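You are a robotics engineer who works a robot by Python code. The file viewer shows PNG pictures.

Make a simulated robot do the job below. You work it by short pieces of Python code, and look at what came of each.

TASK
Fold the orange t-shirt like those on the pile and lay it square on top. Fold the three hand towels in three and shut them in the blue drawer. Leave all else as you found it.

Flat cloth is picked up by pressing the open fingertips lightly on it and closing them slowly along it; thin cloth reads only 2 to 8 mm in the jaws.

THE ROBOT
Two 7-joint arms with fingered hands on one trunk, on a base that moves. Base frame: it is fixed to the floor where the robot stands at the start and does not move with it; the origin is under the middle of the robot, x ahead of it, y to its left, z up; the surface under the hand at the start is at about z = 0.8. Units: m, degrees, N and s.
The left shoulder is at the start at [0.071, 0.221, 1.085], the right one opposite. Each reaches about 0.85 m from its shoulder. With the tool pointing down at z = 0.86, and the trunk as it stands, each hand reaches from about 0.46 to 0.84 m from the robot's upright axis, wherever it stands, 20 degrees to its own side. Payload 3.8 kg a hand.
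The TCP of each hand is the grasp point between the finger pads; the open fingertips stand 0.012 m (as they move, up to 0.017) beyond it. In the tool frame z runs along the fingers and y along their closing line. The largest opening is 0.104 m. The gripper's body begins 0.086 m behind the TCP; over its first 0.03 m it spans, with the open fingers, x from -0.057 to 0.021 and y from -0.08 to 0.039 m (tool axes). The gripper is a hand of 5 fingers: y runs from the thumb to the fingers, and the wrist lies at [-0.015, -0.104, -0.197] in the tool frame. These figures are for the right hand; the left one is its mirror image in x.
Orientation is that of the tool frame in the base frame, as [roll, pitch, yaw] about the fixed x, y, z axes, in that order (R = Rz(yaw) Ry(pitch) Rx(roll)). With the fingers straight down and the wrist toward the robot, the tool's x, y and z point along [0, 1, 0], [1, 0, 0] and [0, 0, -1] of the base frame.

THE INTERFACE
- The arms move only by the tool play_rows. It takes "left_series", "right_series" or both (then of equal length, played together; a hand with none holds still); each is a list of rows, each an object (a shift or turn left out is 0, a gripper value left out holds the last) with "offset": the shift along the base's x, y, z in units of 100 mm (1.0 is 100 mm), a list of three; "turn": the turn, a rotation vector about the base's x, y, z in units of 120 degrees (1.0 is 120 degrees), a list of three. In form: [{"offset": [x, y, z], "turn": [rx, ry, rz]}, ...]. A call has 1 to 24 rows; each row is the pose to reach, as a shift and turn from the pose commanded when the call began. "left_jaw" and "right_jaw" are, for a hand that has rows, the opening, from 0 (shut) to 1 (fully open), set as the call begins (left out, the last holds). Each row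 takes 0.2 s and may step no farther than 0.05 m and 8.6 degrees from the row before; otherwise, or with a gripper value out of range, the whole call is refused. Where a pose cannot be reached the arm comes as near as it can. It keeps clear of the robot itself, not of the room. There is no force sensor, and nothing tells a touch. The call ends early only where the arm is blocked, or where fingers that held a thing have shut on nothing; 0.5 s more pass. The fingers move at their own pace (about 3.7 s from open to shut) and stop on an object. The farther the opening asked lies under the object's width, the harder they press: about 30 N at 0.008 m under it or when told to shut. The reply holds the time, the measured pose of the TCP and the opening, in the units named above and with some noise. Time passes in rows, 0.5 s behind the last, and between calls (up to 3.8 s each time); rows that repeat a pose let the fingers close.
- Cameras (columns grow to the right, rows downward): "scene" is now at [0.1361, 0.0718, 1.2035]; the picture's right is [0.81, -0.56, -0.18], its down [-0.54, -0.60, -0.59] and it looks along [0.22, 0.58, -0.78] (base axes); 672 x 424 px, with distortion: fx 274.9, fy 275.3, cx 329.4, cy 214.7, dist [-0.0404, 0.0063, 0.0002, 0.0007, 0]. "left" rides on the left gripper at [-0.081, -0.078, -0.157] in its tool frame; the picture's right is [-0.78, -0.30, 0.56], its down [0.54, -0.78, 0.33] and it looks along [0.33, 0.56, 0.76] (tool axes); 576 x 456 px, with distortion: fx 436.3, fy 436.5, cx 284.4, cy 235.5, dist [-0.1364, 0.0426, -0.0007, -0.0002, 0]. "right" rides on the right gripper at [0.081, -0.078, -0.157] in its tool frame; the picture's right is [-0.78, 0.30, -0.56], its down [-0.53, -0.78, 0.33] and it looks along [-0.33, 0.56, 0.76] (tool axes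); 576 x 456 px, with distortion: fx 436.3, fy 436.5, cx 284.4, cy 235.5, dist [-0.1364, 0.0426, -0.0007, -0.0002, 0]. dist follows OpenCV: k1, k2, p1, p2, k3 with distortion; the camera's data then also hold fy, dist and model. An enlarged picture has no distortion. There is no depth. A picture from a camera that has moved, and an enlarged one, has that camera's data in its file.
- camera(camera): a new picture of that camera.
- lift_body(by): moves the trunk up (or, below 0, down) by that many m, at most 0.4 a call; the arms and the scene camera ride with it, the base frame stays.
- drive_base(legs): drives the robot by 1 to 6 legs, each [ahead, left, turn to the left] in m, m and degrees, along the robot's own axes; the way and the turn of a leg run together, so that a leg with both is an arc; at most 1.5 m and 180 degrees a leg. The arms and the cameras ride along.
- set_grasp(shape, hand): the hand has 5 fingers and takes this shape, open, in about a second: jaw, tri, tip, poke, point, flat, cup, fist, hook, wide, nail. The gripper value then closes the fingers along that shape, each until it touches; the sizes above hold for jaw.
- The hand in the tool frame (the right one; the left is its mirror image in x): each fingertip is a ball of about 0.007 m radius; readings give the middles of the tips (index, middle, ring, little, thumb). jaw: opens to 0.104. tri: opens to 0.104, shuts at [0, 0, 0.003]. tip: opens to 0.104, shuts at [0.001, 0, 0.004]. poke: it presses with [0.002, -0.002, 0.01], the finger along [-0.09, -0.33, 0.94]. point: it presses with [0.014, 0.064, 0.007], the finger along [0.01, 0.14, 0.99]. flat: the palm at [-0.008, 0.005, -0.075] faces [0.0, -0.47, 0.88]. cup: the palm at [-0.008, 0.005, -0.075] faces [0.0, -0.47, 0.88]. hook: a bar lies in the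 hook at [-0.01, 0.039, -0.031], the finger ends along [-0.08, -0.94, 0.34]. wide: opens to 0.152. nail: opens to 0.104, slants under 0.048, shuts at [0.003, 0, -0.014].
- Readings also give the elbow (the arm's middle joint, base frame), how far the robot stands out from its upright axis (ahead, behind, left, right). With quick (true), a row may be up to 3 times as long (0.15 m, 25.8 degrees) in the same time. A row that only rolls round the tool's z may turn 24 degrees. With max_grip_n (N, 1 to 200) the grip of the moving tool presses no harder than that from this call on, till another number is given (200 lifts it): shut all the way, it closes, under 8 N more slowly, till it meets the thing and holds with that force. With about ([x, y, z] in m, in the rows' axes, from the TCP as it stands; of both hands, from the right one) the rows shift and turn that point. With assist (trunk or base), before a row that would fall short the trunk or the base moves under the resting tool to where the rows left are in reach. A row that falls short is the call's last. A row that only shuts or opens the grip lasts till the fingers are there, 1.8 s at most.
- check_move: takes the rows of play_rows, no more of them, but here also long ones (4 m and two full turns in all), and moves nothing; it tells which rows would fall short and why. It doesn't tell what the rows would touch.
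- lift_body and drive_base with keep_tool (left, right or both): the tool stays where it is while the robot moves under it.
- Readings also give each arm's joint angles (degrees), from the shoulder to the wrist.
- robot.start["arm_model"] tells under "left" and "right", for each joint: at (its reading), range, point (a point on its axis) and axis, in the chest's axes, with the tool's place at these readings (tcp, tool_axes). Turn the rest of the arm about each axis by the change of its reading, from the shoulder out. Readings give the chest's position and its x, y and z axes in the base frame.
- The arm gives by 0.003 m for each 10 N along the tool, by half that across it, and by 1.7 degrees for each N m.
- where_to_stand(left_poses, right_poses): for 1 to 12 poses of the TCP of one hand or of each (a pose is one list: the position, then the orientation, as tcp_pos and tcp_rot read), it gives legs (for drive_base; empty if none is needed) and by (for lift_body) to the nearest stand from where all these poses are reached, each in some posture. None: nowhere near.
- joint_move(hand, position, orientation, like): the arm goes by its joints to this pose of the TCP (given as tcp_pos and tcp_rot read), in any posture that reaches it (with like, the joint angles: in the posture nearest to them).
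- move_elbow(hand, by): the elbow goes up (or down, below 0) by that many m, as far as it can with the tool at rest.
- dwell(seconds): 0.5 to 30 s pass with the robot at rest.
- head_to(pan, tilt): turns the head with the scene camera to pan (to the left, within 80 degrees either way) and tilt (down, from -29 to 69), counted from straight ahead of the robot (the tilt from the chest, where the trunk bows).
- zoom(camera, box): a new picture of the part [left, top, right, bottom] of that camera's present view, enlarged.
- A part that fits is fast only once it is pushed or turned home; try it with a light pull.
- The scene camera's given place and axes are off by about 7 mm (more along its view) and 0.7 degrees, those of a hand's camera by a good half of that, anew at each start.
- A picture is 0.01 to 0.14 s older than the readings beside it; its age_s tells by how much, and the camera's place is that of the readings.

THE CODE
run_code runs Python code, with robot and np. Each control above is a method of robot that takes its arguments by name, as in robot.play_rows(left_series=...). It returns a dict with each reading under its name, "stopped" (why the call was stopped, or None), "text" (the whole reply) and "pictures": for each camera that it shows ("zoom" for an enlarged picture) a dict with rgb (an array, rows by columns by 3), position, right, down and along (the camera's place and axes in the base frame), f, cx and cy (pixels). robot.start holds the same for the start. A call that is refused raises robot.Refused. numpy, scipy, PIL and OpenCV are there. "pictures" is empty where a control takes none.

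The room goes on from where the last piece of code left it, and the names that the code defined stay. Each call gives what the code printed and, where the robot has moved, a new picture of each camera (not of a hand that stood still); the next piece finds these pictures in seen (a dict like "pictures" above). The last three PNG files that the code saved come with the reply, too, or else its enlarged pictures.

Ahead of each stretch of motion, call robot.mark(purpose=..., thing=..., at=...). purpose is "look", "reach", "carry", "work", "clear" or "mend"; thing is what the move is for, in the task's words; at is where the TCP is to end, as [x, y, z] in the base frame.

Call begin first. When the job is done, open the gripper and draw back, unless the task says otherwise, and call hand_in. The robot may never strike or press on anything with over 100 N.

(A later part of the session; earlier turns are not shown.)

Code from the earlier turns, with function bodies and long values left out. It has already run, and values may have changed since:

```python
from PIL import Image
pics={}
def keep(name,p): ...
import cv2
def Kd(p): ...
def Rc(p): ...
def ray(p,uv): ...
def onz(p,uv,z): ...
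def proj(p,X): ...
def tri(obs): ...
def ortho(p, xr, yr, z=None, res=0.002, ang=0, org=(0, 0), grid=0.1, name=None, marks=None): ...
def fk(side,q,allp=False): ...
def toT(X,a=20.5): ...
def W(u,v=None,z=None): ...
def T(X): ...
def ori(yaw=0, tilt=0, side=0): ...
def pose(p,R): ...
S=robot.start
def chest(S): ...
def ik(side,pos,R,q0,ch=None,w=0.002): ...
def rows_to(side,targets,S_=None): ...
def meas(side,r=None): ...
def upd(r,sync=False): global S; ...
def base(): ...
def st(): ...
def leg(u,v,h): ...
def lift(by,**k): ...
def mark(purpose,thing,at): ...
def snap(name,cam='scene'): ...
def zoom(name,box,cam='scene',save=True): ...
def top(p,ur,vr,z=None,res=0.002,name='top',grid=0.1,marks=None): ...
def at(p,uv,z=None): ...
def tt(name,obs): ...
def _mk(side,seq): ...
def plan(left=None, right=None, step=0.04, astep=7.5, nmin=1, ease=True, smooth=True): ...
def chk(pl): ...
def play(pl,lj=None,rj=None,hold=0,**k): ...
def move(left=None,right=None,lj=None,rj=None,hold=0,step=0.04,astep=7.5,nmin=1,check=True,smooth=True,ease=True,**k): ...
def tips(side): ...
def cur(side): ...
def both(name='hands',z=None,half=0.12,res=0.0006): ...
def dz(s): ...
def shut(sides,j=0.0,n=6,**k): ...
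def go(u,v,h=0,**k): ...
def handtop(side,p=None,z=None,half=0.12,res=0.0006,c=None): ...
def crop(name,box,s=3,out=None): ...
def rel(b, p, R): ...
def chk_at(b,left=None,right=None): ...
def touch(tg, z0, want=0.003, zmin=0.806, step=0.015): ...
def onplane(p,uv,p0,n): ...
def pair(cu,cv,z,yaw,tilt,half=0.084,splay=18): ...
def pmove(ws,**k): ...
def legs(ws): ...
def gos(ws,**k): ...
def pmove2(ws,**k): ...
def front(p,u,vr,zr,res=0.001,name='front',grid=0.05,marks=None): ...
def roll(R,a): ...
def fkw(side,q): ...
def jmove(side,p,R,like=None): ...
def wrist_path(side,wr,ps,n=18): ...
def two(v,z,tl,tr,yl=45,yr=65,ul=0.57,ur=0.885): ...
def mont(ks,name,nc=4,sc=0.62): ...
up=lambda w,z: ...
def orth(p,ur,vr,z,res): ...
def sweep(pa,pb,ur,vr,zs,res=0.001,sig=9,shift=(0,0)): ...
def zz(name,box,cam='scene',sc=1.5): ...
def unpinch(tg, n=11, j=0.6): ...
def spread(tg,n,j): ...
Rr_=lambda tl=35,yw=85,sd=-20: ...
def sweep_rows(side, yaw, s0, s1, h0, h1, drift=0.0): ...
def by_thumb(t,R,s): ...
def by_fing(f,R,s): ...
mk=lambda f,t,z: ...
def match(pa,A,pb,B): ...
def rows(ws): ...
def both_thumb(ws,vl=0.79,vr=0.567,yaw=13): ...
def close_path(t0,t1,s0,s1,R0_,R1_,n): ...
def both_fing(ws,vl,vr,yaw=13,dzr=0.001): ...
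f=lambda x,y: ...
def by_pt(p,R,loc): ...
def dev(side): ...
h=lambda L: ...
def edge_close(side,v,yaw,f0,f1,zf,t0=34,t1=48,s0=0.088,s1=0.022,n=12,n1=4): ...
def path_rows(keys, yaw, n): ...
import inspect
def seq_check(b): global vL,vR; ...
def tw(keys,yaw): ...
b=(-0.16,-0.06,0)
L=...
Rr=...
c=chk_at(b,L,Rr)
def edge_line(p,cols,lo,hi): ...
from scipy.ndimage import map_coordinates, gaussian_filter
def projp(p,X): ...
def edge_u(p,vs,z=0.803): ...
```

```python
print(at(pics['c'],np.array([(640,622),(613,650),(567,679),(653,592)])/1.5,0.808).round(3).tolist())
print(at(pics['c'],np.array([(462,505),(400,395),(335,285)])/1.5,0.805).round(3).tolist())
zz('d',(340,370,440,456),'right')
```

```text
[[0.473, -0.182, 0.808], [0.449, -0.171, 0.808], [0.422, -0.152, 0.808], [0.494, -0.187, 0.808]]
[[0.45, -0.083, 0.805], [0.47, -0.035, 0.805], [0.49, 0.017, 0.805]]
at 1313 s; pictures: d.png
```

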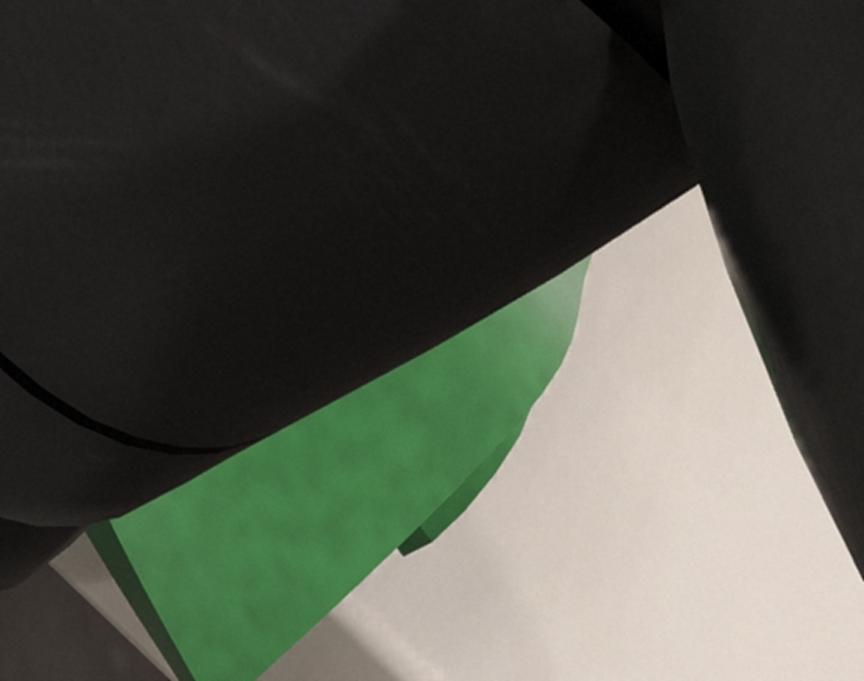

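```python
L=[((0.50,0.10,0.875),ori(-22,6)),((0.576,0.056,0.846),ori(-29,0))]
Rr=[((0.47,-0.115,0.875),ori(5,6)),((0.524,-0.141,0.846),ori(-3,0))]
move(left=L,right=Rr,lj=0.4,rj=0.4,step=0.03)
touch({'left':(0.576,0.056),'right':(0.524,-0.141)},0.820,want=0.003,zmin=0.812,step=0.01)
st(); print(tips('left').round(3)); print(tips('right').round(3))
snap('s26'); zz('a',(220,100,460,260)); snap('l26','left'); snap('r26','right')
```

```text
{'left': (0.82, 0.0028), 'right': (0.82, 0.0035)}
t 1316.5 base [-0.159 -0.059  0.   ] trunk [-0.234, 0.222] chest [-0.153 -0.06   1.162] pitch 7.4
  left [0.5758 0.0561 0.8228] cmd [0.576 0.056 0.82 ] rot [179.8   0.1  81.3] w 0.0425 q [76.3, 1.1, -29.7, 18.1, 44.5, -50.6, -27.5] elb [0.17 0.15 1.08]
  right [ 0.5237 -0.1398  0.8235] cmd [ 0.524 -0.141  0.82 ] rot [179.7   0.2 107.3] w 0.0418 q [59.1, 8.1, -42.5, 60.7, 15.4, -68.2, 36.7] elb [ 0.13 -0.3   0.99]
[[0.597 0.038 0.819]
 [0.605 0.053 0.819]
 [0.614 0.067 0.823]
 [0.623 0.079 0.834]
 [0.55  0.07  0.82 ]]
[[ 0.552 -0.134  0.82 ]
 [ 0.551 -0.152  0.821]
 [ 0.551 -0.169  0.822]
 [ 0.551 -0.183  0.835]
 [ 0.496 -0.139  0.821]]
at 1317 s; pictures: scene, right, left, a.png
```

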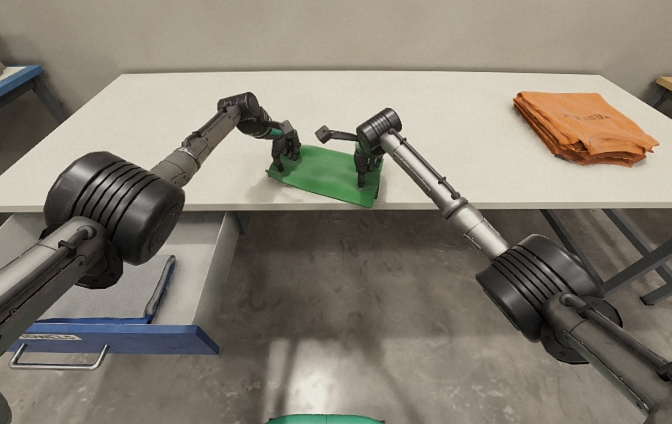

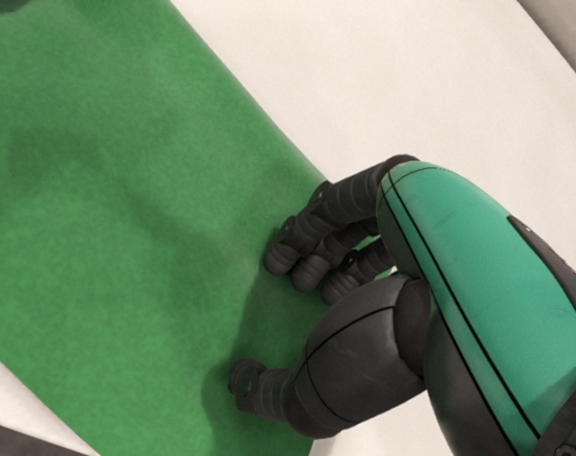

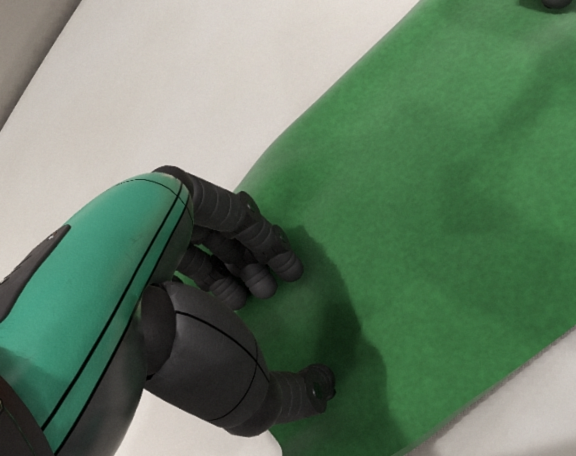

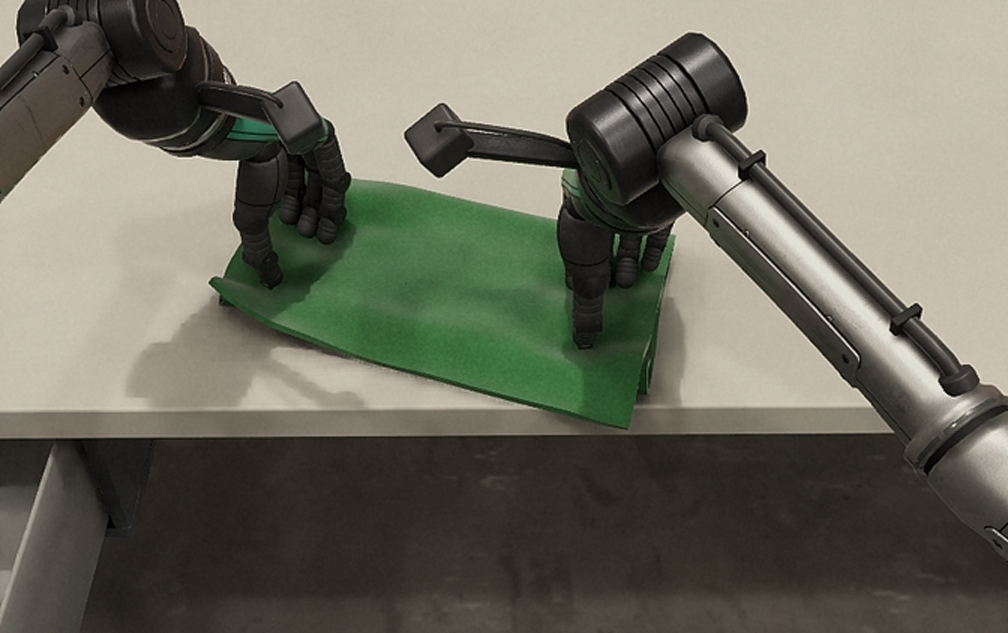

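```python
mark('carry','green hand towel',(0.453,0.04,0.82))
move(left=[((0.515,0.052,0.8198),ori(-20,0)),((0.453,0.04,0.8195),ori(-11,0))],right=[((0.494,-0.151,0.82),ori(6,0)),((0.464,-0.1635,0.82),ori(15,0))],step=0.012)
st()
snap('s27'); zz('a',(220,120,460,280)); snap('l27','left'); snap('r27','right')
```

```text
t 1319.4 base [-0.159 -0.059  0.   ] trunk [-0.234, 0.222] chest [-0.153 -0.059  1.162] pitch 7.5
  left [0.4538 0.0403 0.8221] cmd [0.453  0.04   0.8195] rot [179.5   0.1  99.2] w 0.0428 q [43.9, 18.3, -34.5, 86.5, 21.1, -72.4, 22.0] elb [0.08 0.24 0.94]
  right [ 0.4648 -0.1623  0.8225] cmd [ 0.464  -0.1635  0.82  ] rot [179.6   0.  125. ] w 0.0425 q [49.0, 21.5, -40.3, 82.7, 28.4, -68.4, 20.5] elb [ 0.09 -0.37  0.96]
at 1321 s; pictures: scene, right, left, a.png
```

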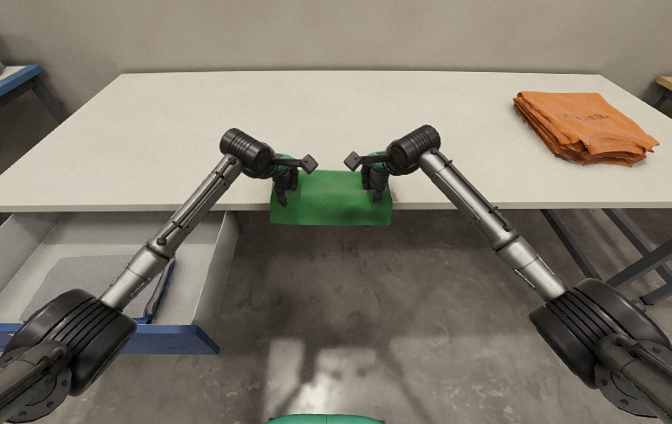

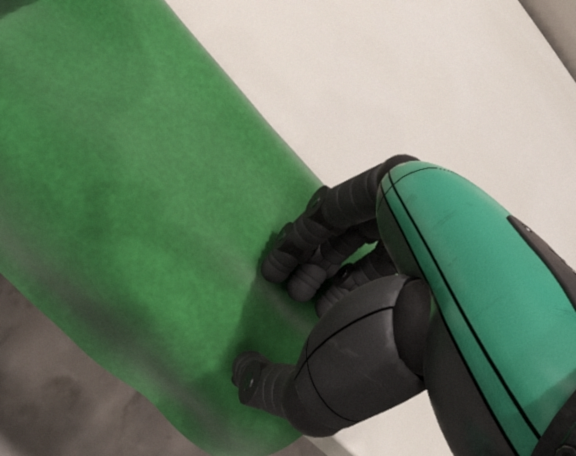

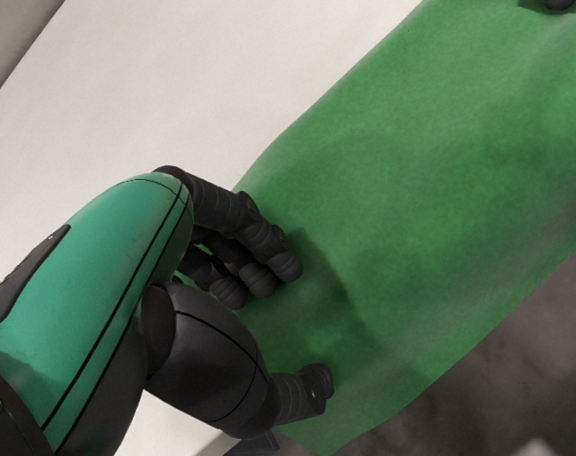

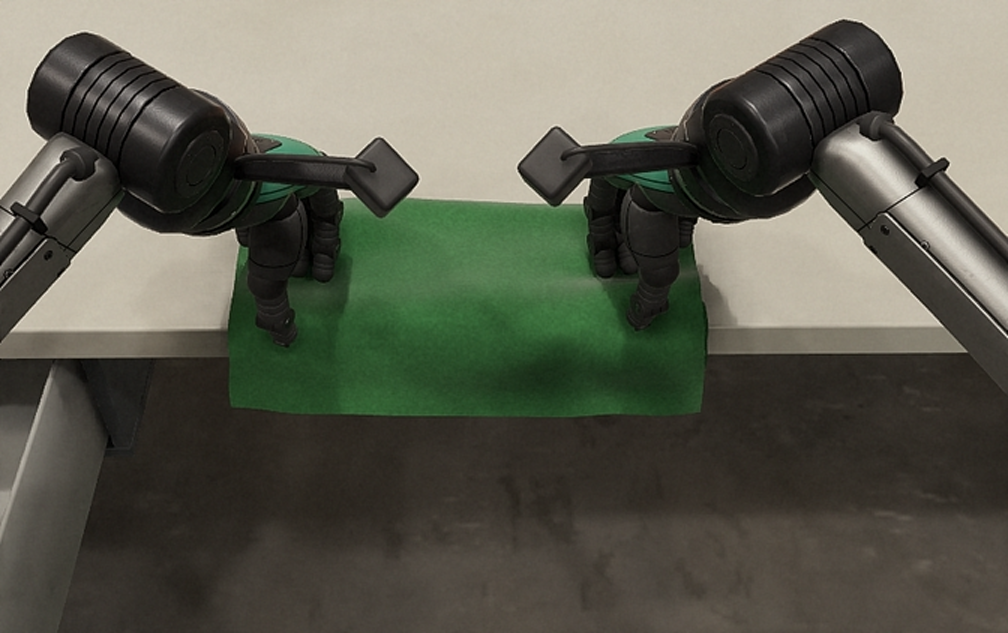

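```python
mark('reach','green hand towel',(0.425,0.045,0.817))
L=[((0.448,0.041,0.845),ori(-11,3))]+tw([(0.378,0.046,0.83,0.095,25),(0.362,0.046,0.79,0.119,50),(0.378,0.046,0.745,0.119,72)],-6)
pl=plan(L,None,step=0.025,astep=6.5); print(chk(pl),len(pl['left']))
play({'left':pl['left'][:2]})
play({'left':pl['left'][2:]},lj=1.0)
st(); print(tips('left').round(3))
snap('s28'); zz('a',(220,120,460,280)); snap('l28','left'); snap('r28','right')
```

```text
every row is in reach 12
t 1324.9 base [-0.159 -0.059  0.   ] trunk [-0.234, 0.222] chest [-0.153 -0.06   1.162] pitch 7.5
  left [0.3931 0.045  0.8027] cmd [0.3934 0.0444 0.8025] rot [107.8   0.  104.5] w 0.0968 q [8.4, 20.8, -37.2, 86.0, -122.6, -44.6, 139.3] elb [-0.08  0.25  0.88]
  right [ 0.4644 -0.162   0.8225] cmd [ 0.464  -0.1635  0.82  ] rot [179.7   0.  125.1] w 0.0349 q [49.0, 21.4, -40.3, 82.7, 28.4, -68.6, 20.5] elb [ 0.09 -0.37  0.96]
[[0.412 0.038 0.857]
 [0.416 0.053 0.858]
 [0.416 0.071 0.858]
 [0.397 0.088 0.863]
 [0.378 0.047 0.746]]
at 1327 s; pictures: scene, left, a.png
```

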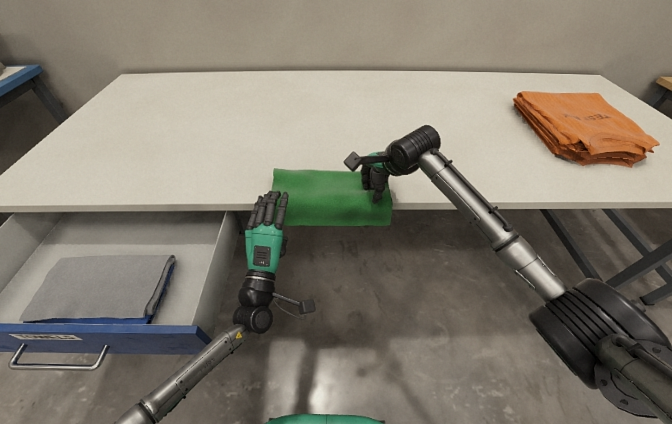

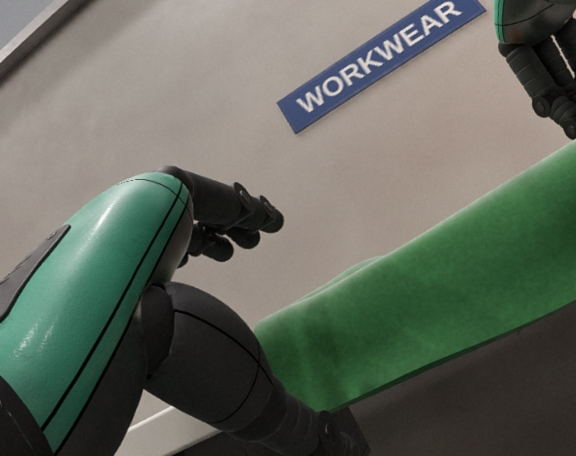

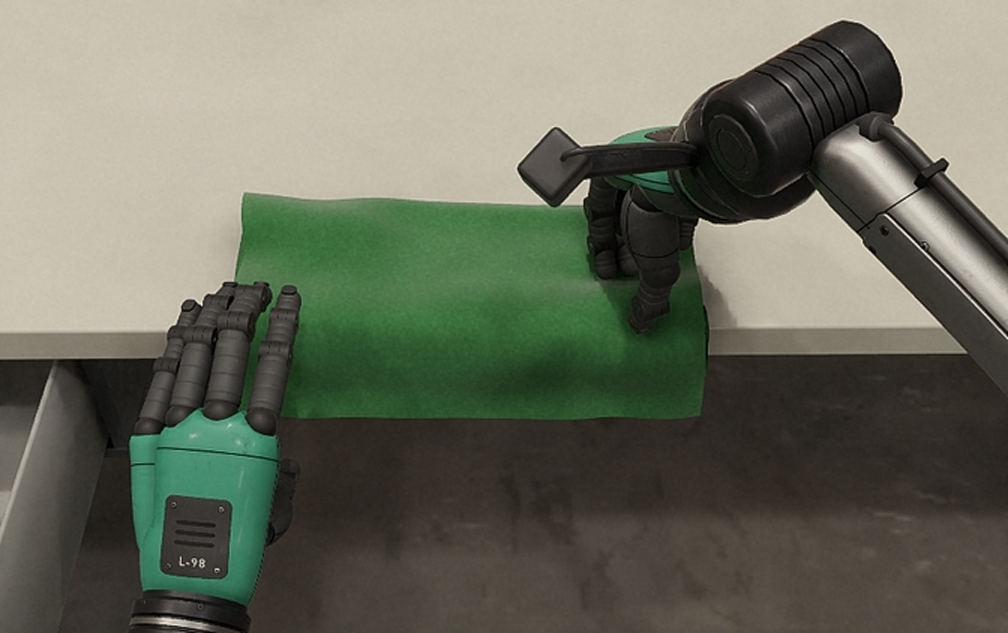

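```python
for u0 in (0.39,0.40,0.41): print(u0,onplane(pics['l28'],[(335,411),(400,381),(490,341),(575,301)],(u0,0,0),(1,0,0)).round(3).tolist())
for z in (0.76,0.77,0.78): print(at(pics['a'],np.array([(290,417),(400,417),(550,418),(700,415)])/1.5,z).round(3).tolist())
print('panel corner',at(pics['s28'],[(198,332),(195,325)],0.765).round(3).tolist())
def wrist(side,p=None,R=None):
    if p is None: p,R=meas(side)
    return T(p+R@np.array([0.015 if side=='left' else -0.015,-0.104,-0.197]))
w=wrist('left'); e=T(S['left_elbow']); print(w.round(3),e.round(3))
def segd(a,b,c):
    t=np.clip((c-a)@(b-a)/((b-a)@(b-a)),0,1); return np.linalg.norm(a+t*(b-a)-c)
c=np.array([0.14,0.178,0.765]); print(segd(w,e,c),segd(w+[0.05,0,-0.005],e+[0.045,0,0.005],c))
```

```text
0.39 [[0.39, 0.045, 0.758], [0.39, 0.016, 0.757], [0.39, -0.022, 0.755], [0.39, -0.055, 0.753]]
0.4 [[0.4, 0.049, 0.757], [0.4, 0.017, 0.756], [0.4, -0.022, 0.754], [0.4, -0.057, 0.751]]
0.41 [[0.41, 0.052, 0.756], [0.41, 0.019, 0.755], [0.41, -0.022, 0.752], [0.41, -0.059, 0.75]]
[[0.397, 0.045, 0.76], [0.397, -0.023, 0.76], [0.396, -0.116, 0.76], [0.398, -0.209, 0.76]]
[[0.389, 0.043, 0.77], [0.389, -0.024, 0.77], [0.388, -0.115, 0.77], [0.39, -0.206, 0.77]]
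[[0.381, 0.041, 0.78], [0.381, -0.025, 0.78], [0.38, -0.114, 0.78], [0.382, -0.203, 0.78]]
panel corner [[0.144, 0.181, 0.765], [0.157, 0.19, 0.765]]
[0.176 0.082 0.764] [-0.084  0.248  0.878]
0.0673277606786544 0.053698245344025675
at 1327 s; pictures: none, as the robot has not moved
```

```python
move(left=tw([(0.40,0.046,0.729,0.119,72),(0.441,0.046,0.727,0.119,72)],-6),step=0.018)
snap('l29a','left'); print(dev('left'))
keys=[(0,0.441,0.046,0.727,0.119,72),(0.15,0.438,0.046,0.737,0.111,72),(0.35,0.425,0.046,0.749,0.1,72),(0.65,0.416,0.046,0.771,0.084,71),(1,0.414,0.046,0.797,0.066,70)]
play({'left':path_rows(keys,-6,9)},lj=0.48)
st(); print(tips('left').round(3))
snap('s29'); zz('a',(220,120,460,280)); snap('l29','left')
Image.fromarray(pics['l29a']['rgb']).save('c.png')
zz('b',(150,200,450,456),'left')
g=(pics['b']['rgb']/255.)**0.6; Image.fromarray((g*255).astype(np.uint8)).resize((900,768)).save('b.png')
```

```text
[-0.0009  0.0006  0.0003]
t 1333.9 base [-0.159 -0.059  0.   ] trunk [-0.234, 0.222] chest [-0.153 -0.06   1.162] pitch 7.4
  left [0.4219 0.0455 0.8291] cmd [0.4224 0.0451 0.829 ] rot [110.1   0.3 104.2] w 0.0497 q [10.1, 19.1, -33.1, 89.0, -118.2, -36.0, 134.3] elb [-0.07  0.24  0.88]
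  right [ 0.4643 -0.1621  0.8225] cmd [ 0.464  -0.1635  0.82  ] rot [179.7   0.  125.1] w 0.0349 q [49.0, 21.4, -40.3, 82.7, 28.4, -68.6, 20.5] elb [ 0.09 -0.37  0.96]
[[0.437 0.038 0.858]
 [0.437 0.055 0.858]
 [0.437 0.071 0.859]
 [0.426 0.089 0.865]
 [0.413 0.046 0.798]]
at 1334 s; pictures: scene, left, a.png, c.png, b.png
```

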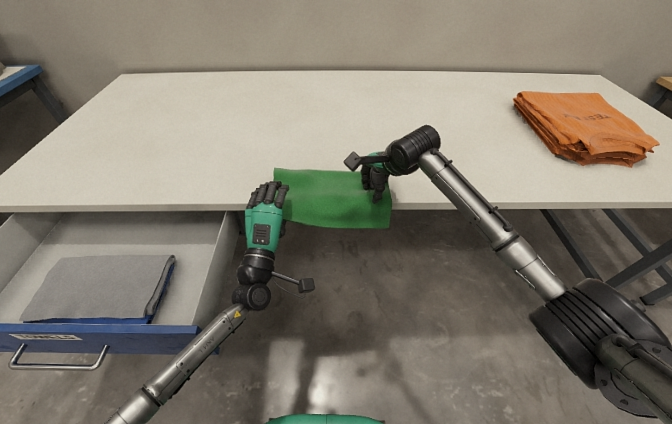

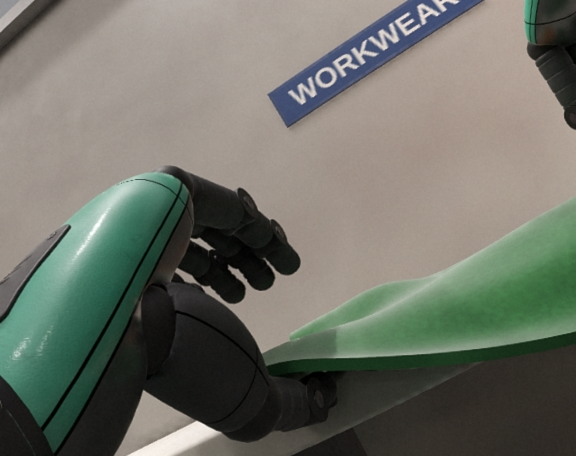

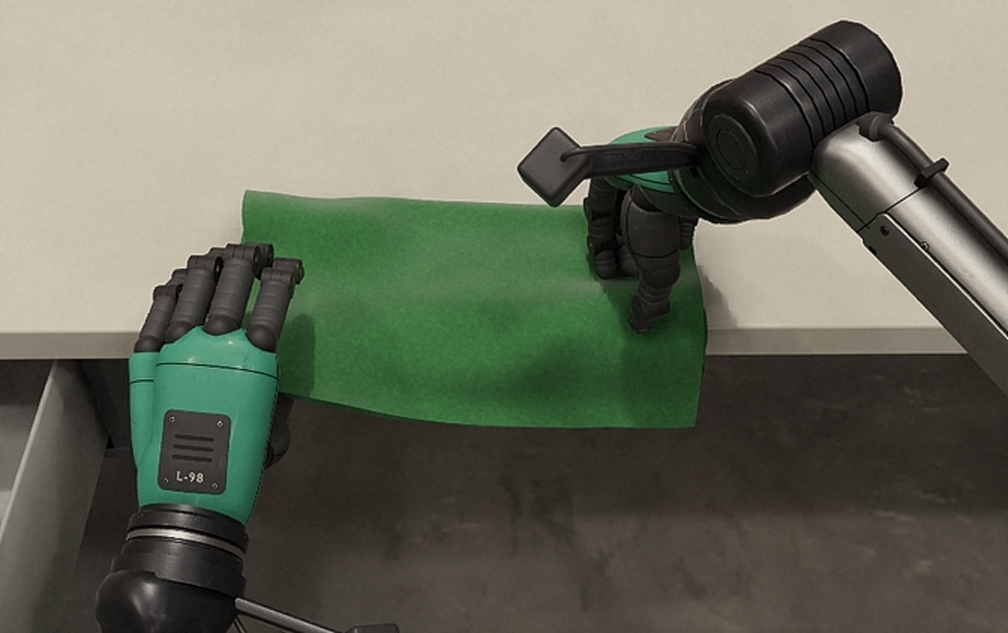

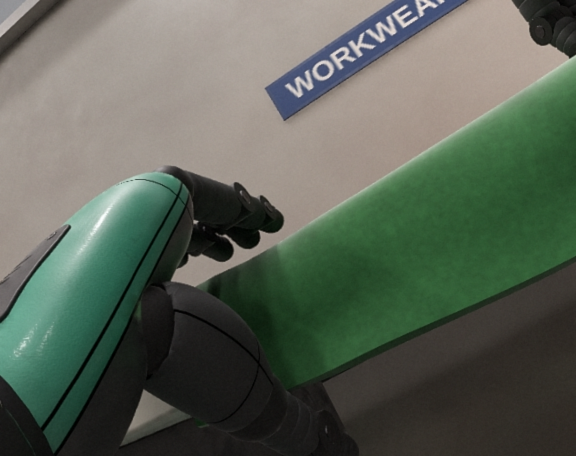

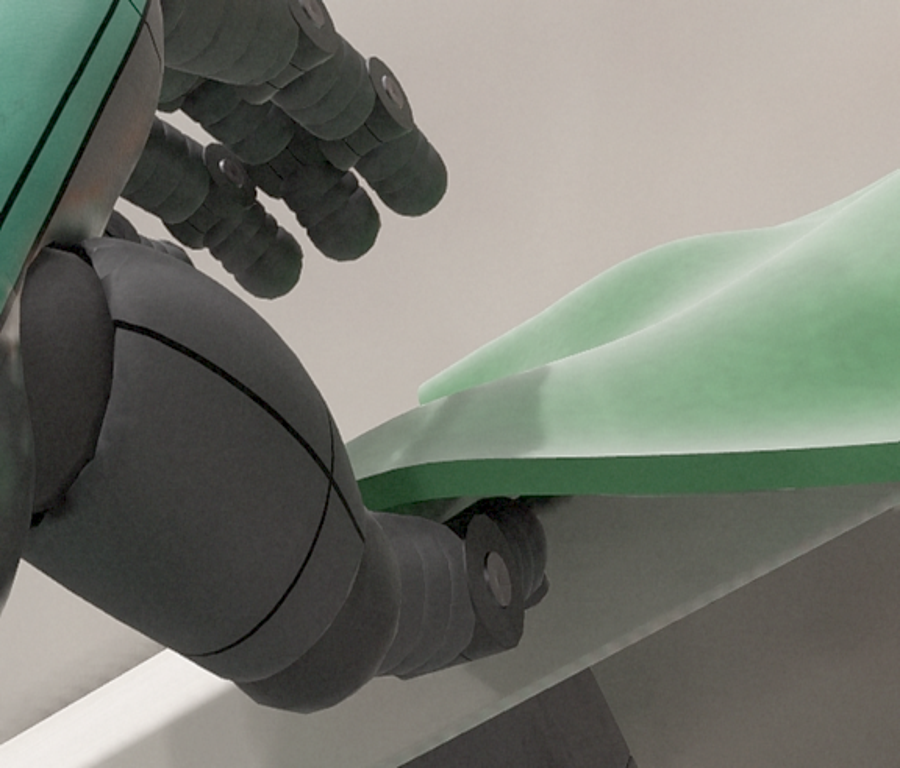

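```python
keys=[(0,0.414,0.046,0.797,0.066,70),(0.15,0.417,0.046,0.804,0.059,70),(0.4,0.424,0.046,0.807,0.047,69),(0.9,0.423,0.046,0.807,0.022,67),(1,0.423,0.046,0.807,0.02,67)]
play({'left':path_rows(keys,-6,10)},lj=0.0,hold=1)
st(); print(tips('left').round(3))
snap('s30'); zz('a',(220,120,460,280)); snap('l30','left')
zz('b',(150,200,450,456),'left')
g=(pics['b']['rgb']/255.)**0.6; Image.fromarray((g*255).astype(np.uint8)).resize((900,768)).save('b.png')
```

```text
t 1336.5 base [-0.159 -0.059  0.   ] trunk [-0.234, 0.222] chest [-0.153 -0.06   1.162] pitch 7.4
  left [0.4244 0.0466 0.8173] cmd [0.4241 0.0459 0.8174] rot [112.8   0.2 104.3] w 0.0 q [10.0, 18.5, -32.3, 88.6, -116.2, -33.6, 132.3] elb [-0.07  0.24  0.88]
  right [ 0.4643 -0.1621  0.8225] cmd [ 0.464  -0.1635  0.82  ] rot [179.7   0.  125.1] w 0.0349 q [49.0, 21.4, -40.3, 82.7, 28.4, -68.5, 20.5] elb [ 0.09 -0.37  0.96]
[[0.431 0.039 0.821]
 [0.431 0.054 0.821]
 [0.429 0.074 0.818]
 [0.418 0.091 0.822]
 [0.423 0.047 0.803]]
at 1337 s; pictures: scene, left, a.png, b.png
```

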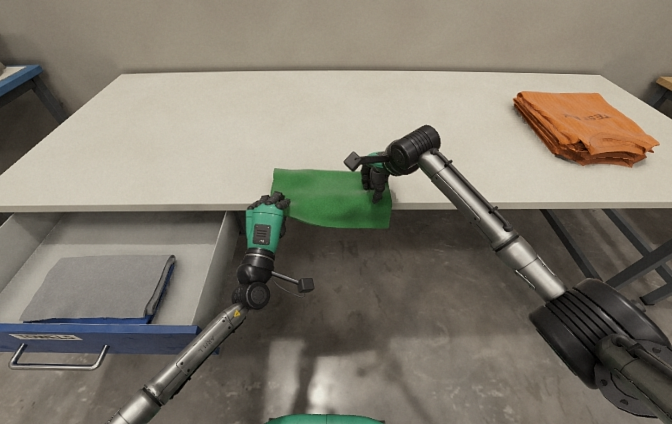

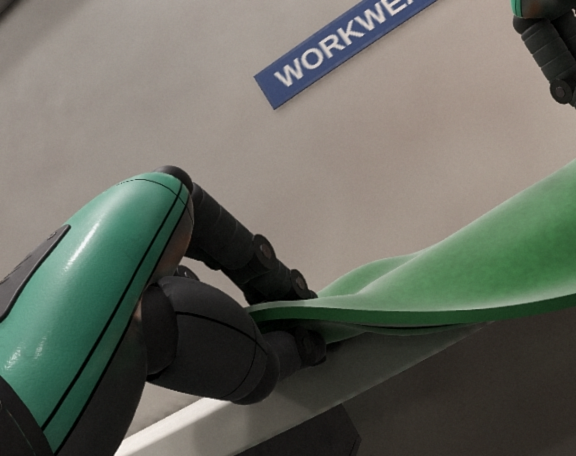

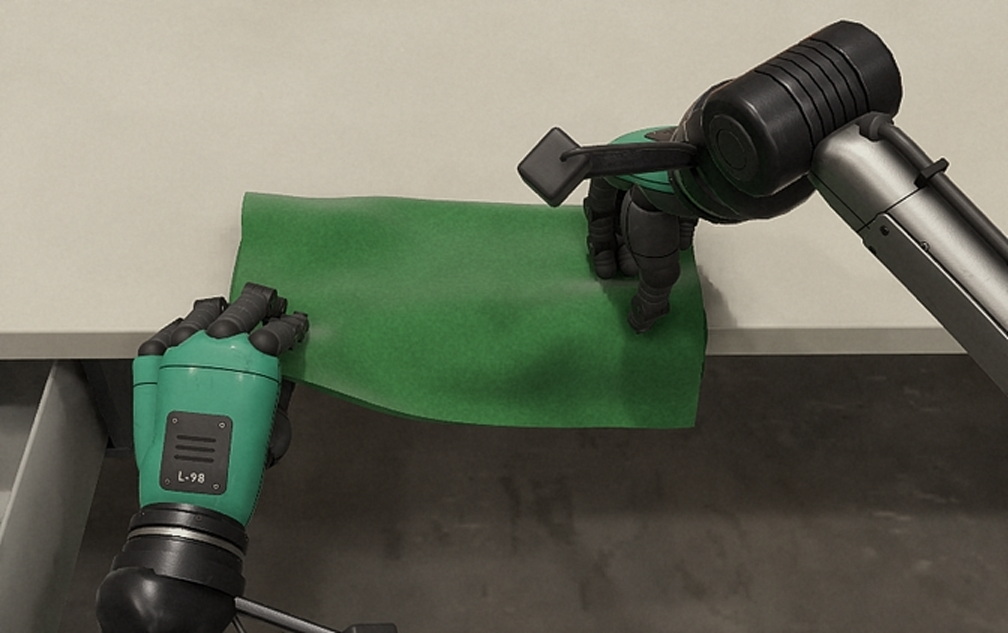

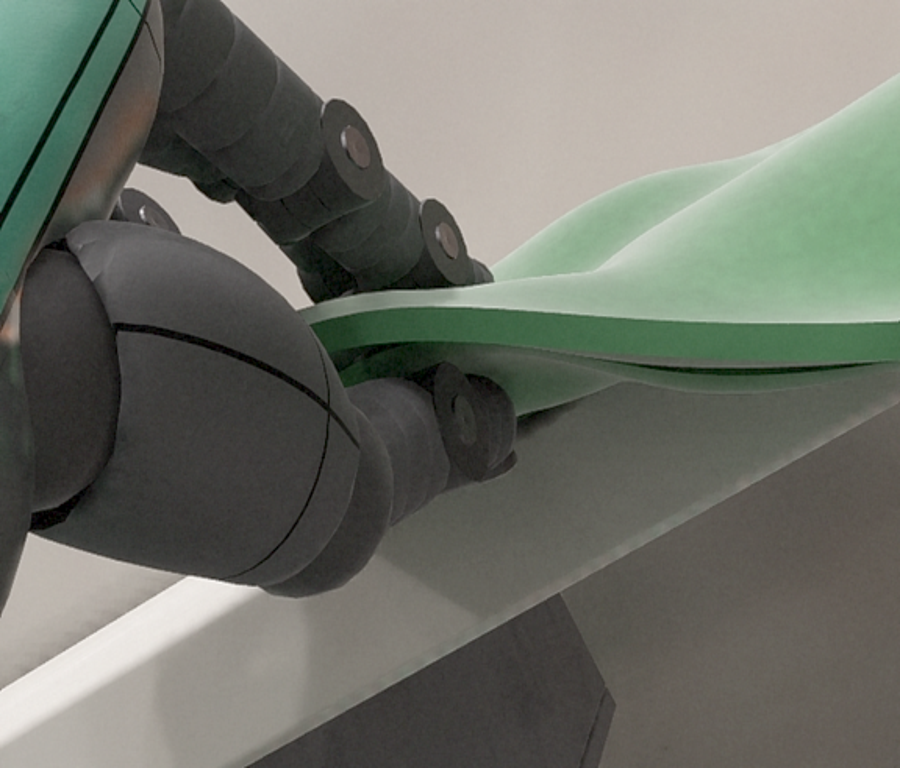

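```python
mark('reach','green hand towel',(0.428,-0.165,0.817))
Rr=[((0.458,-0.163,0.847),ori(15,3))]+tw([(0.375,-0.165,0.833,0.095,25),(0.35,-0.165,0.79,0.119,50),(0.362,-0.165,0.742,0.119,74)],12)
pl=plan(None,Rr,step=0.025,astep=6.5); print(chk(pl),len(pl['right']))
play({'right':pl['right'][:2]})
play({'right':pl['right'][2:]},rj=1.0)
st(); print(tips('right').round(3))
snap('s31'); zz('a',(220,120,460,280)); snap('l31','left'); snap('r31','right')
```

```text
every row is in reach 13
t 1341.3 base [-0.159 -0.059  0.   ] trunk [-0.234, 0.222] chest [-0.153 -0.06   1.162] pitch 7.5
  left [0.4242 0.0464 0.8167] cmd [0.4241 0.0459 0.8174] rot [112.8   0.2 104.2] w 0.0 q [10.0, 18.5, -32.3, 88.6, -116.2, -33.7, 132.4] elb [-0.07  0.24  0.88]
  right [ 0.3746 -0.1611  0.8006] cmd [ 0.3752 -0.1622  0.8   ] rot [106.    0.1 122.4] w 0.0983 q [14.0, 30.6, -49.7, 86.7, -117.1, -51.3, 143.3] elb [-0.07 -0.41  0.9 ]
[[ 0.392 -0.152  0.854]
 [ 0.397 -0.167  0.856]
 [ 0.396 -0.184  0.858]
 [ 0.381 -0.204  0.862]
 [ 0.36  -0.164  0.743]]
at 1341 s; pictures: scene, right, a.png
```

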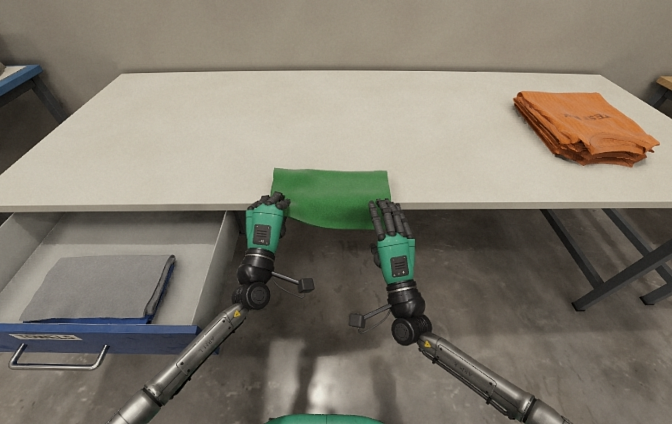

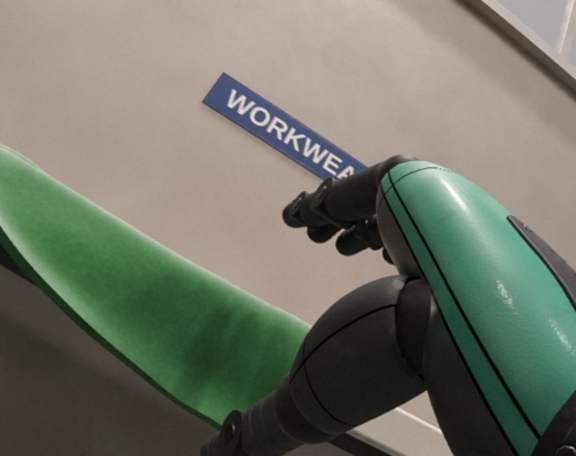

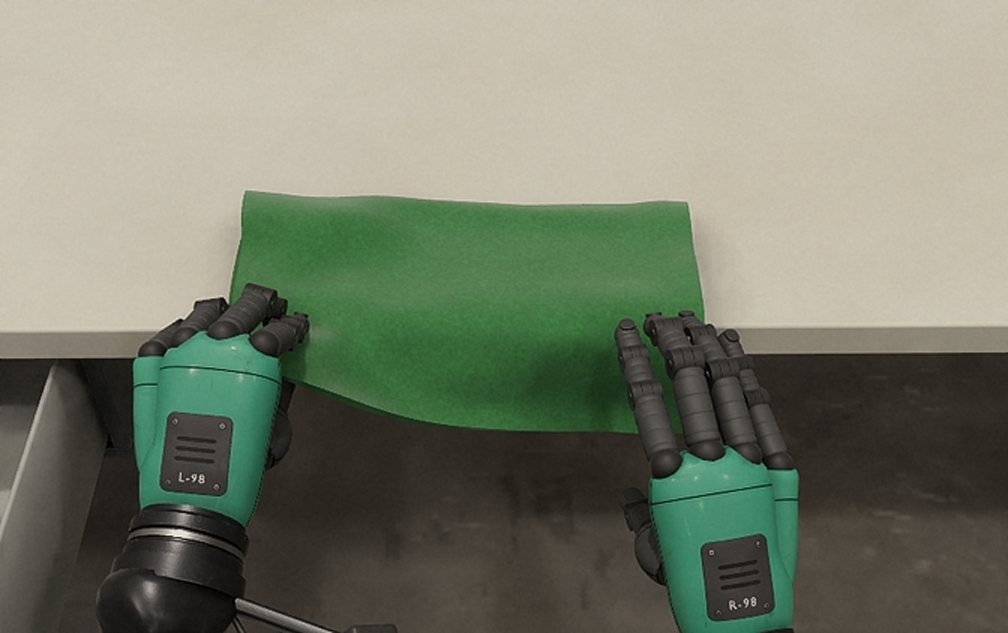

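```python
for u0 in (0.385,0.395): print(u0,onplane(pics['r31'],[(220,429),(160,390),(80,328),(0,240)],(u0,0,0),(1,0,0)).round(3).tolist())
for z in (0.755,0.765): print(at(pics['a'],np.array([(635,434),(550,431),(460,427)])/1.5,z).round(3).tolist())
```

```text
0.385 [[0.385, -0.162, 0.746], [0.385, -0.131, 0.749], [0.385, -0.09, 0.756], [0.385, -0.042, 0.771]]
0.395 [[0.395, -0.164, 0.745], [0.395, -0.132, 0.748], [0.395, -0.088, 0.755], [0.395, -0.038, 0.771]]
[[0.387, -0.168, 0.755], [0.389, -0.116, 0.755], [0.392, -0.06, 0.755]]
[[0.379, -0.166, 0.765], [0.381, -0.115, 0.765], [0.385, -0.06, 0.765]]
at 1341 s; pictures: none, as the robot has not moved
```

```python
move(right=tw([(0.392,-0.165,0.721,0.119,78),(0.444,-0.165,0.719,0.119,79)],12),step=0.018)
snap('r32a','right'); print(dev('right'))
keys=[(0,0.444,-0.165,0.719,0.119,79),(0.14,0.44,-0.165,0.728,0.111,79),(0.36,0.424,-0.165,0.739,0.1,77),(0.65,0.412,-0.165,0.763,0.084,74),(1,0.407,-0.165,0.797,0.066,71)]
play({'right':path_rows(keys,12,9)},rj=0.48)
st(); print(tips('right').round(3))
snap('s32'); zz('a',(220,120,460,280)); snap('r32','right')
Image.fromarray(pics['r32a']['rgb']).save('c.png')
zz('b',(126,220,426,456),'right')
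g=(pics['b']['rgb']/255.)**0.6; Image.fromarray((g*255).astype(np.uint8)).resize((900,708)).save('b.png')
```

```text
[0.0003 0.0017 0.0003]
t 1345.2 base [-0.159 -0.059  0.   ] trunk [-0.234, 0.222] chest [-0.153 -0.06   1.162] pitch 7.5
  left [0.4242 0.0465 0.8167] cmd [0.4241 0.0459 0.8174] rot [112.8   0.1 104.3] w 0.0 q [10.0, 18.6, -32.4, 88.5, -116.3, -33.7, 132.5] elb [-0.07  0.24  0.88]
  right [ 0.4148 -0.1621  0.8297] cmd [ 0.4147 -0.1634  0.8292] rot [109.1  -0.2 122.4] w 0.0504 q [16.8, 29.5, -45.0, 89.2, -111.5, -41.3, 139.0] elb [-0.05 -0.41  0.9 ]
[[ 0.428 -0.153  0.859]
 [ 0.431 -0.17   0.858]
 [ 0.431 -0.186  0.86 ]
 [ 0.424 -0.204  0.866]
 [ 0.406 -0.163  0.798]]
at 1345 s; pictures: scene, right, a.png, c.png, b.png
```

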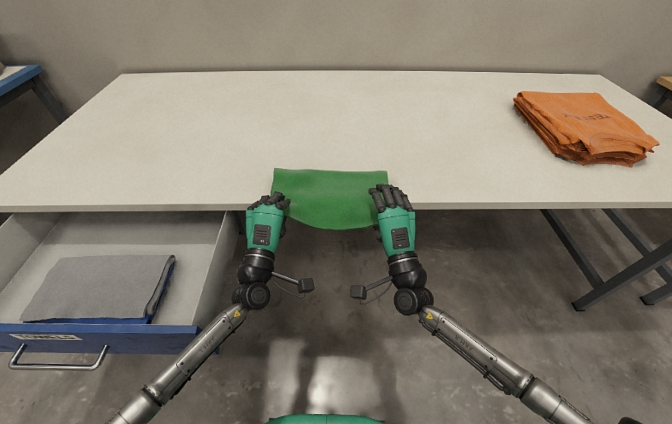

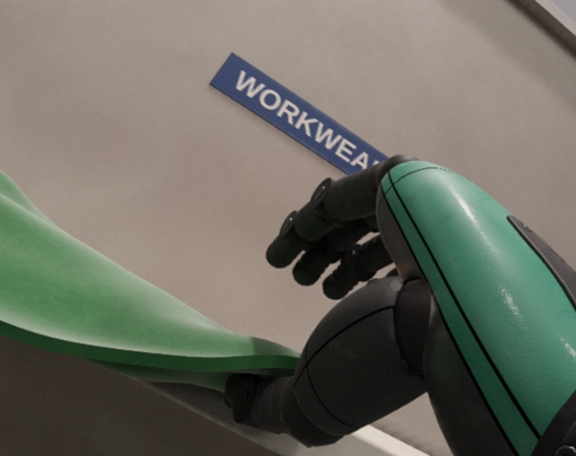

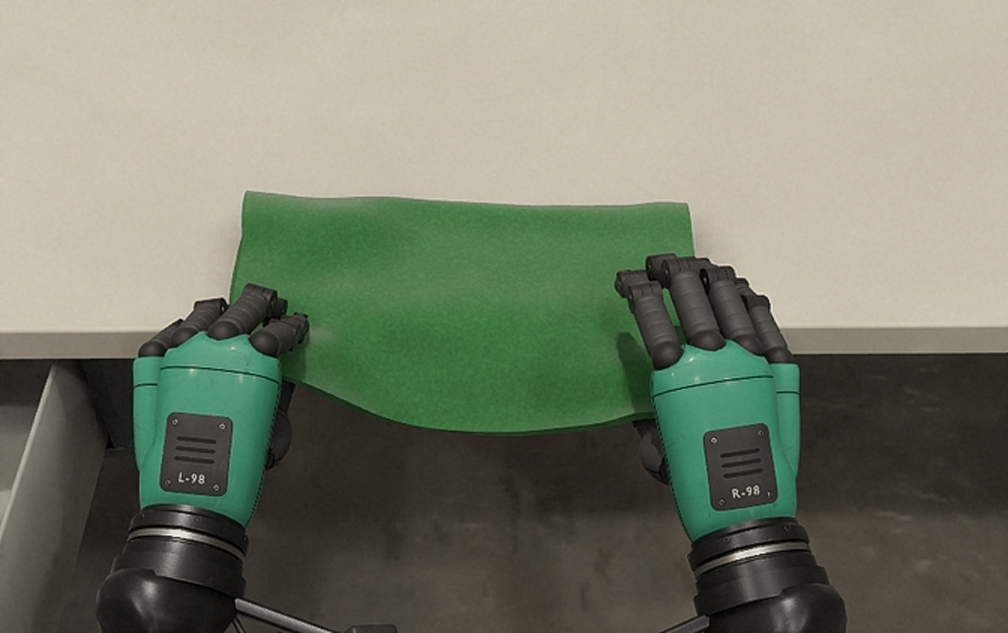

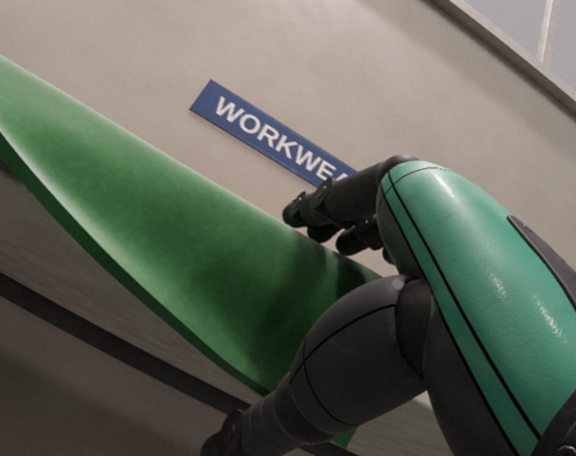

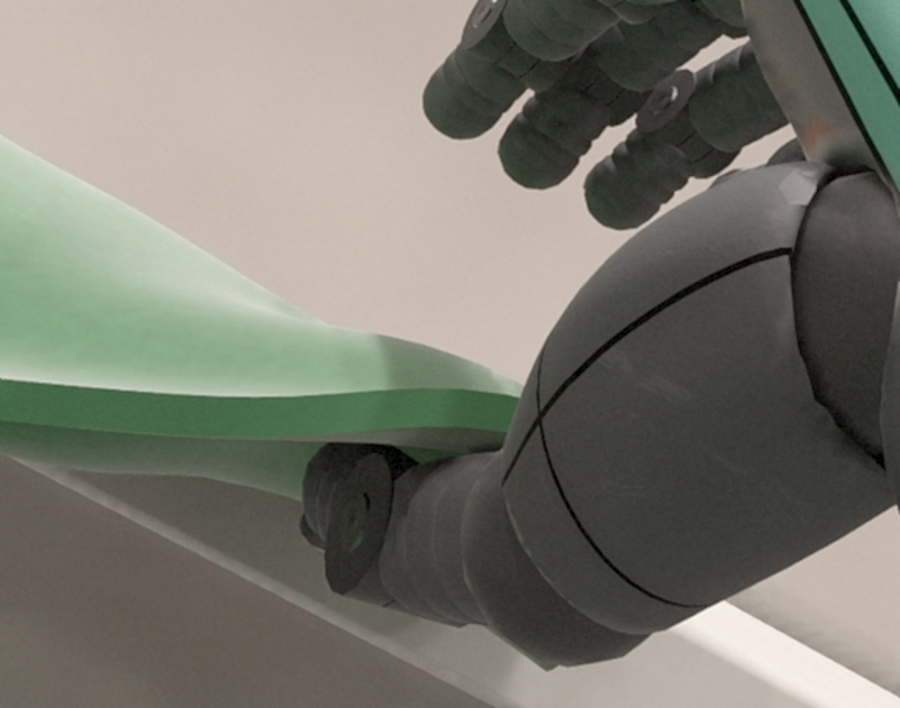

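```python
p=pics['b']; im=np.array(Image.open('b.png').convert('RGB')).copy(); sc=900/p['rgb'].shape[1]
def dr(X,c):
    for q in projp(p,X)*sc: cv2.circle(im,(int(q[0]),int(q[1])),4,c,-1)
vs=np.arange(-0.20,-0.06,0.01)
dr([(0.4355,v,0.803) for v in vs],(255,0,0)); dr([(0.4355,v,0.77) for v in vs],(255,128,0))
dr([(0.395,v,0.80) for v in vs],(0,0,255)); dr([tips('right')[4]],(255,255,0))
Image.fromarray(im).save('b2.png')
snap('l32','left')
```

```text
at 1345 s; pictures: b2.png
```

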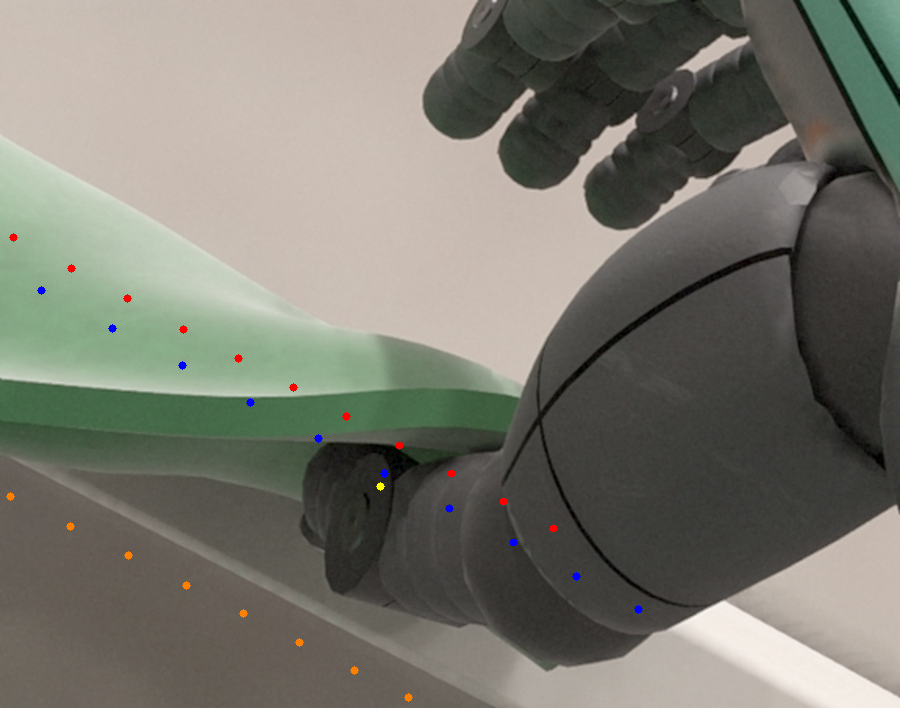

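```python
zz('b',(170,330,310,430),'right')
g=(pics['b']['rgb']/255.)**0.45; Image.fromarray((g*255).astype(np.uint8)).resize((1000,714),Image.BICUBIC).save('b.png')
Image.fromarray(pics['l32']['rgb']).save('c.png')
print(onplane(pics['r32'],[(126+300/3,220+497/3),(126+200/3,220+478/3),(126+100/3,220+473/3)],(0.41,0,0),(1,0,0)).round(3))
print(onplane(pics['r32'],[(126+300/3,220+497/3),(126+200/3,220+478/3),(126+100/3,220+473/3)],(0.425,0,0),(1,0,0)).round(3))
```

```text
[[ 0.41  -0.154  0.793]
 [ 0.41  -0.141  0.789]
 [ 0.41  -0.129  0.784]]
[[ 0.425 -0.157  0.792]
 [ 0.425 -0.143  0.788]
 [ 0.425 -0.13   0.782]]
at 1345 s; pictures: b.png, c.png
```

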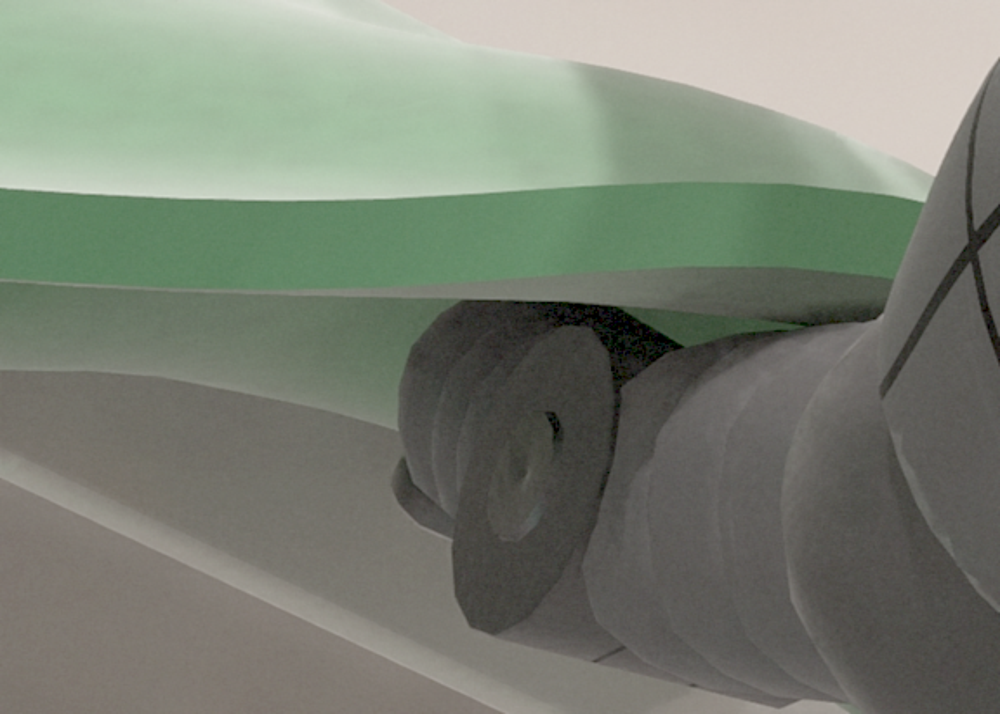

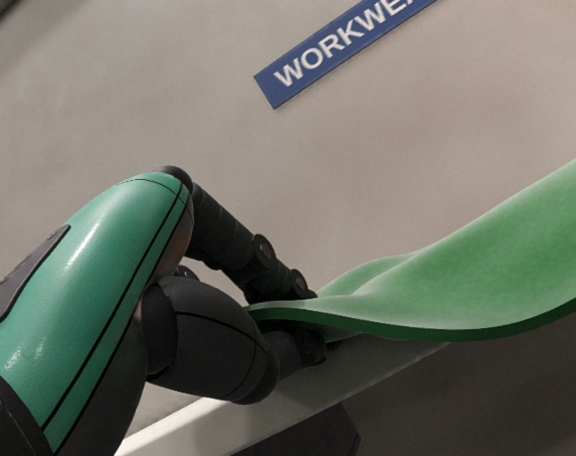

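```python
mark('mend','green hand towel',(0.428,-0.165,0.817))
keys=[(0,0.407,-0.165,0.797,0.066,71),(0.45,0.411,-0.165,0.772,0.085,75),(0.8,0.424,-0.165,0.755,0.093,77),(1,0.434,-0.165,0.754,0.093,77)]
play({'right':path_rows(keys,12,7)},rj=0.75)
snap('r33a','right')
keys=[(0,0.434,-0.165,0.754,0.093,77),(0.3,0.428,-0.165,0.766,0.093,77),(0.55,0.424,-0.165,0.779,0.093,76),(0.8,0.418,-0.165,0.792,0.093,75),(1,0.415,-0.165,0.801,0.093,75)]
play({'right':path_rows(keys,12,7)})
st(); print(tips('right').round(3))
snap('s33'); zz('a',(220,120,460,280)); snap('r33','right')
Image.fromarray(np.hstack([pics['r33a']['rgb'],pics['r33']['rgb']])).save('c.png')
zz('b',(126,256,426,456),'right')
g=(pics['b']['rgb']/255.)**0.55; Image.fromarray((g*255).astype(np.uint8)).resize((1050,700)).save('b.png')
```

```text
t 1348.6 base [-0.159 -0.059  0.   ] trunk [-0.234, 0.222] chest [-0.153 -0.06   1.162] pitch 7.5
  left [0.4242 0.0465 0.8167] cmd [0.4241 0.0459 0.8174] rot [112.8   0.1 104.3] w 0.0 q [10.0, 18.6, -32.4, 88.5, -116.3, -33.7, 132.5] elb [-0.07  0.24  0.88]
  right [ 0.4233 -0.1621  0.8471] cmd [ 0.4239 -0.1631  0.8467] rot [104.8  -0.1 122.4] w 0.0774 q [19.7, 29.5, -46.8, 87.2, -113.8, -45.0, 141.9] elb [-0.04 -0.41  0.9 ]
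[[ 0.438 -0.153  0.891]
 [ 0.442 -0.17   0.89 ]
 [ 0.441 -0.186  0.893]
 [ 0.432 -0.204  0.897]
 [ 0.415 -0.163  0.801]]
at 1349 s; pictures: scene, right, a.png, c.png, b.png
```

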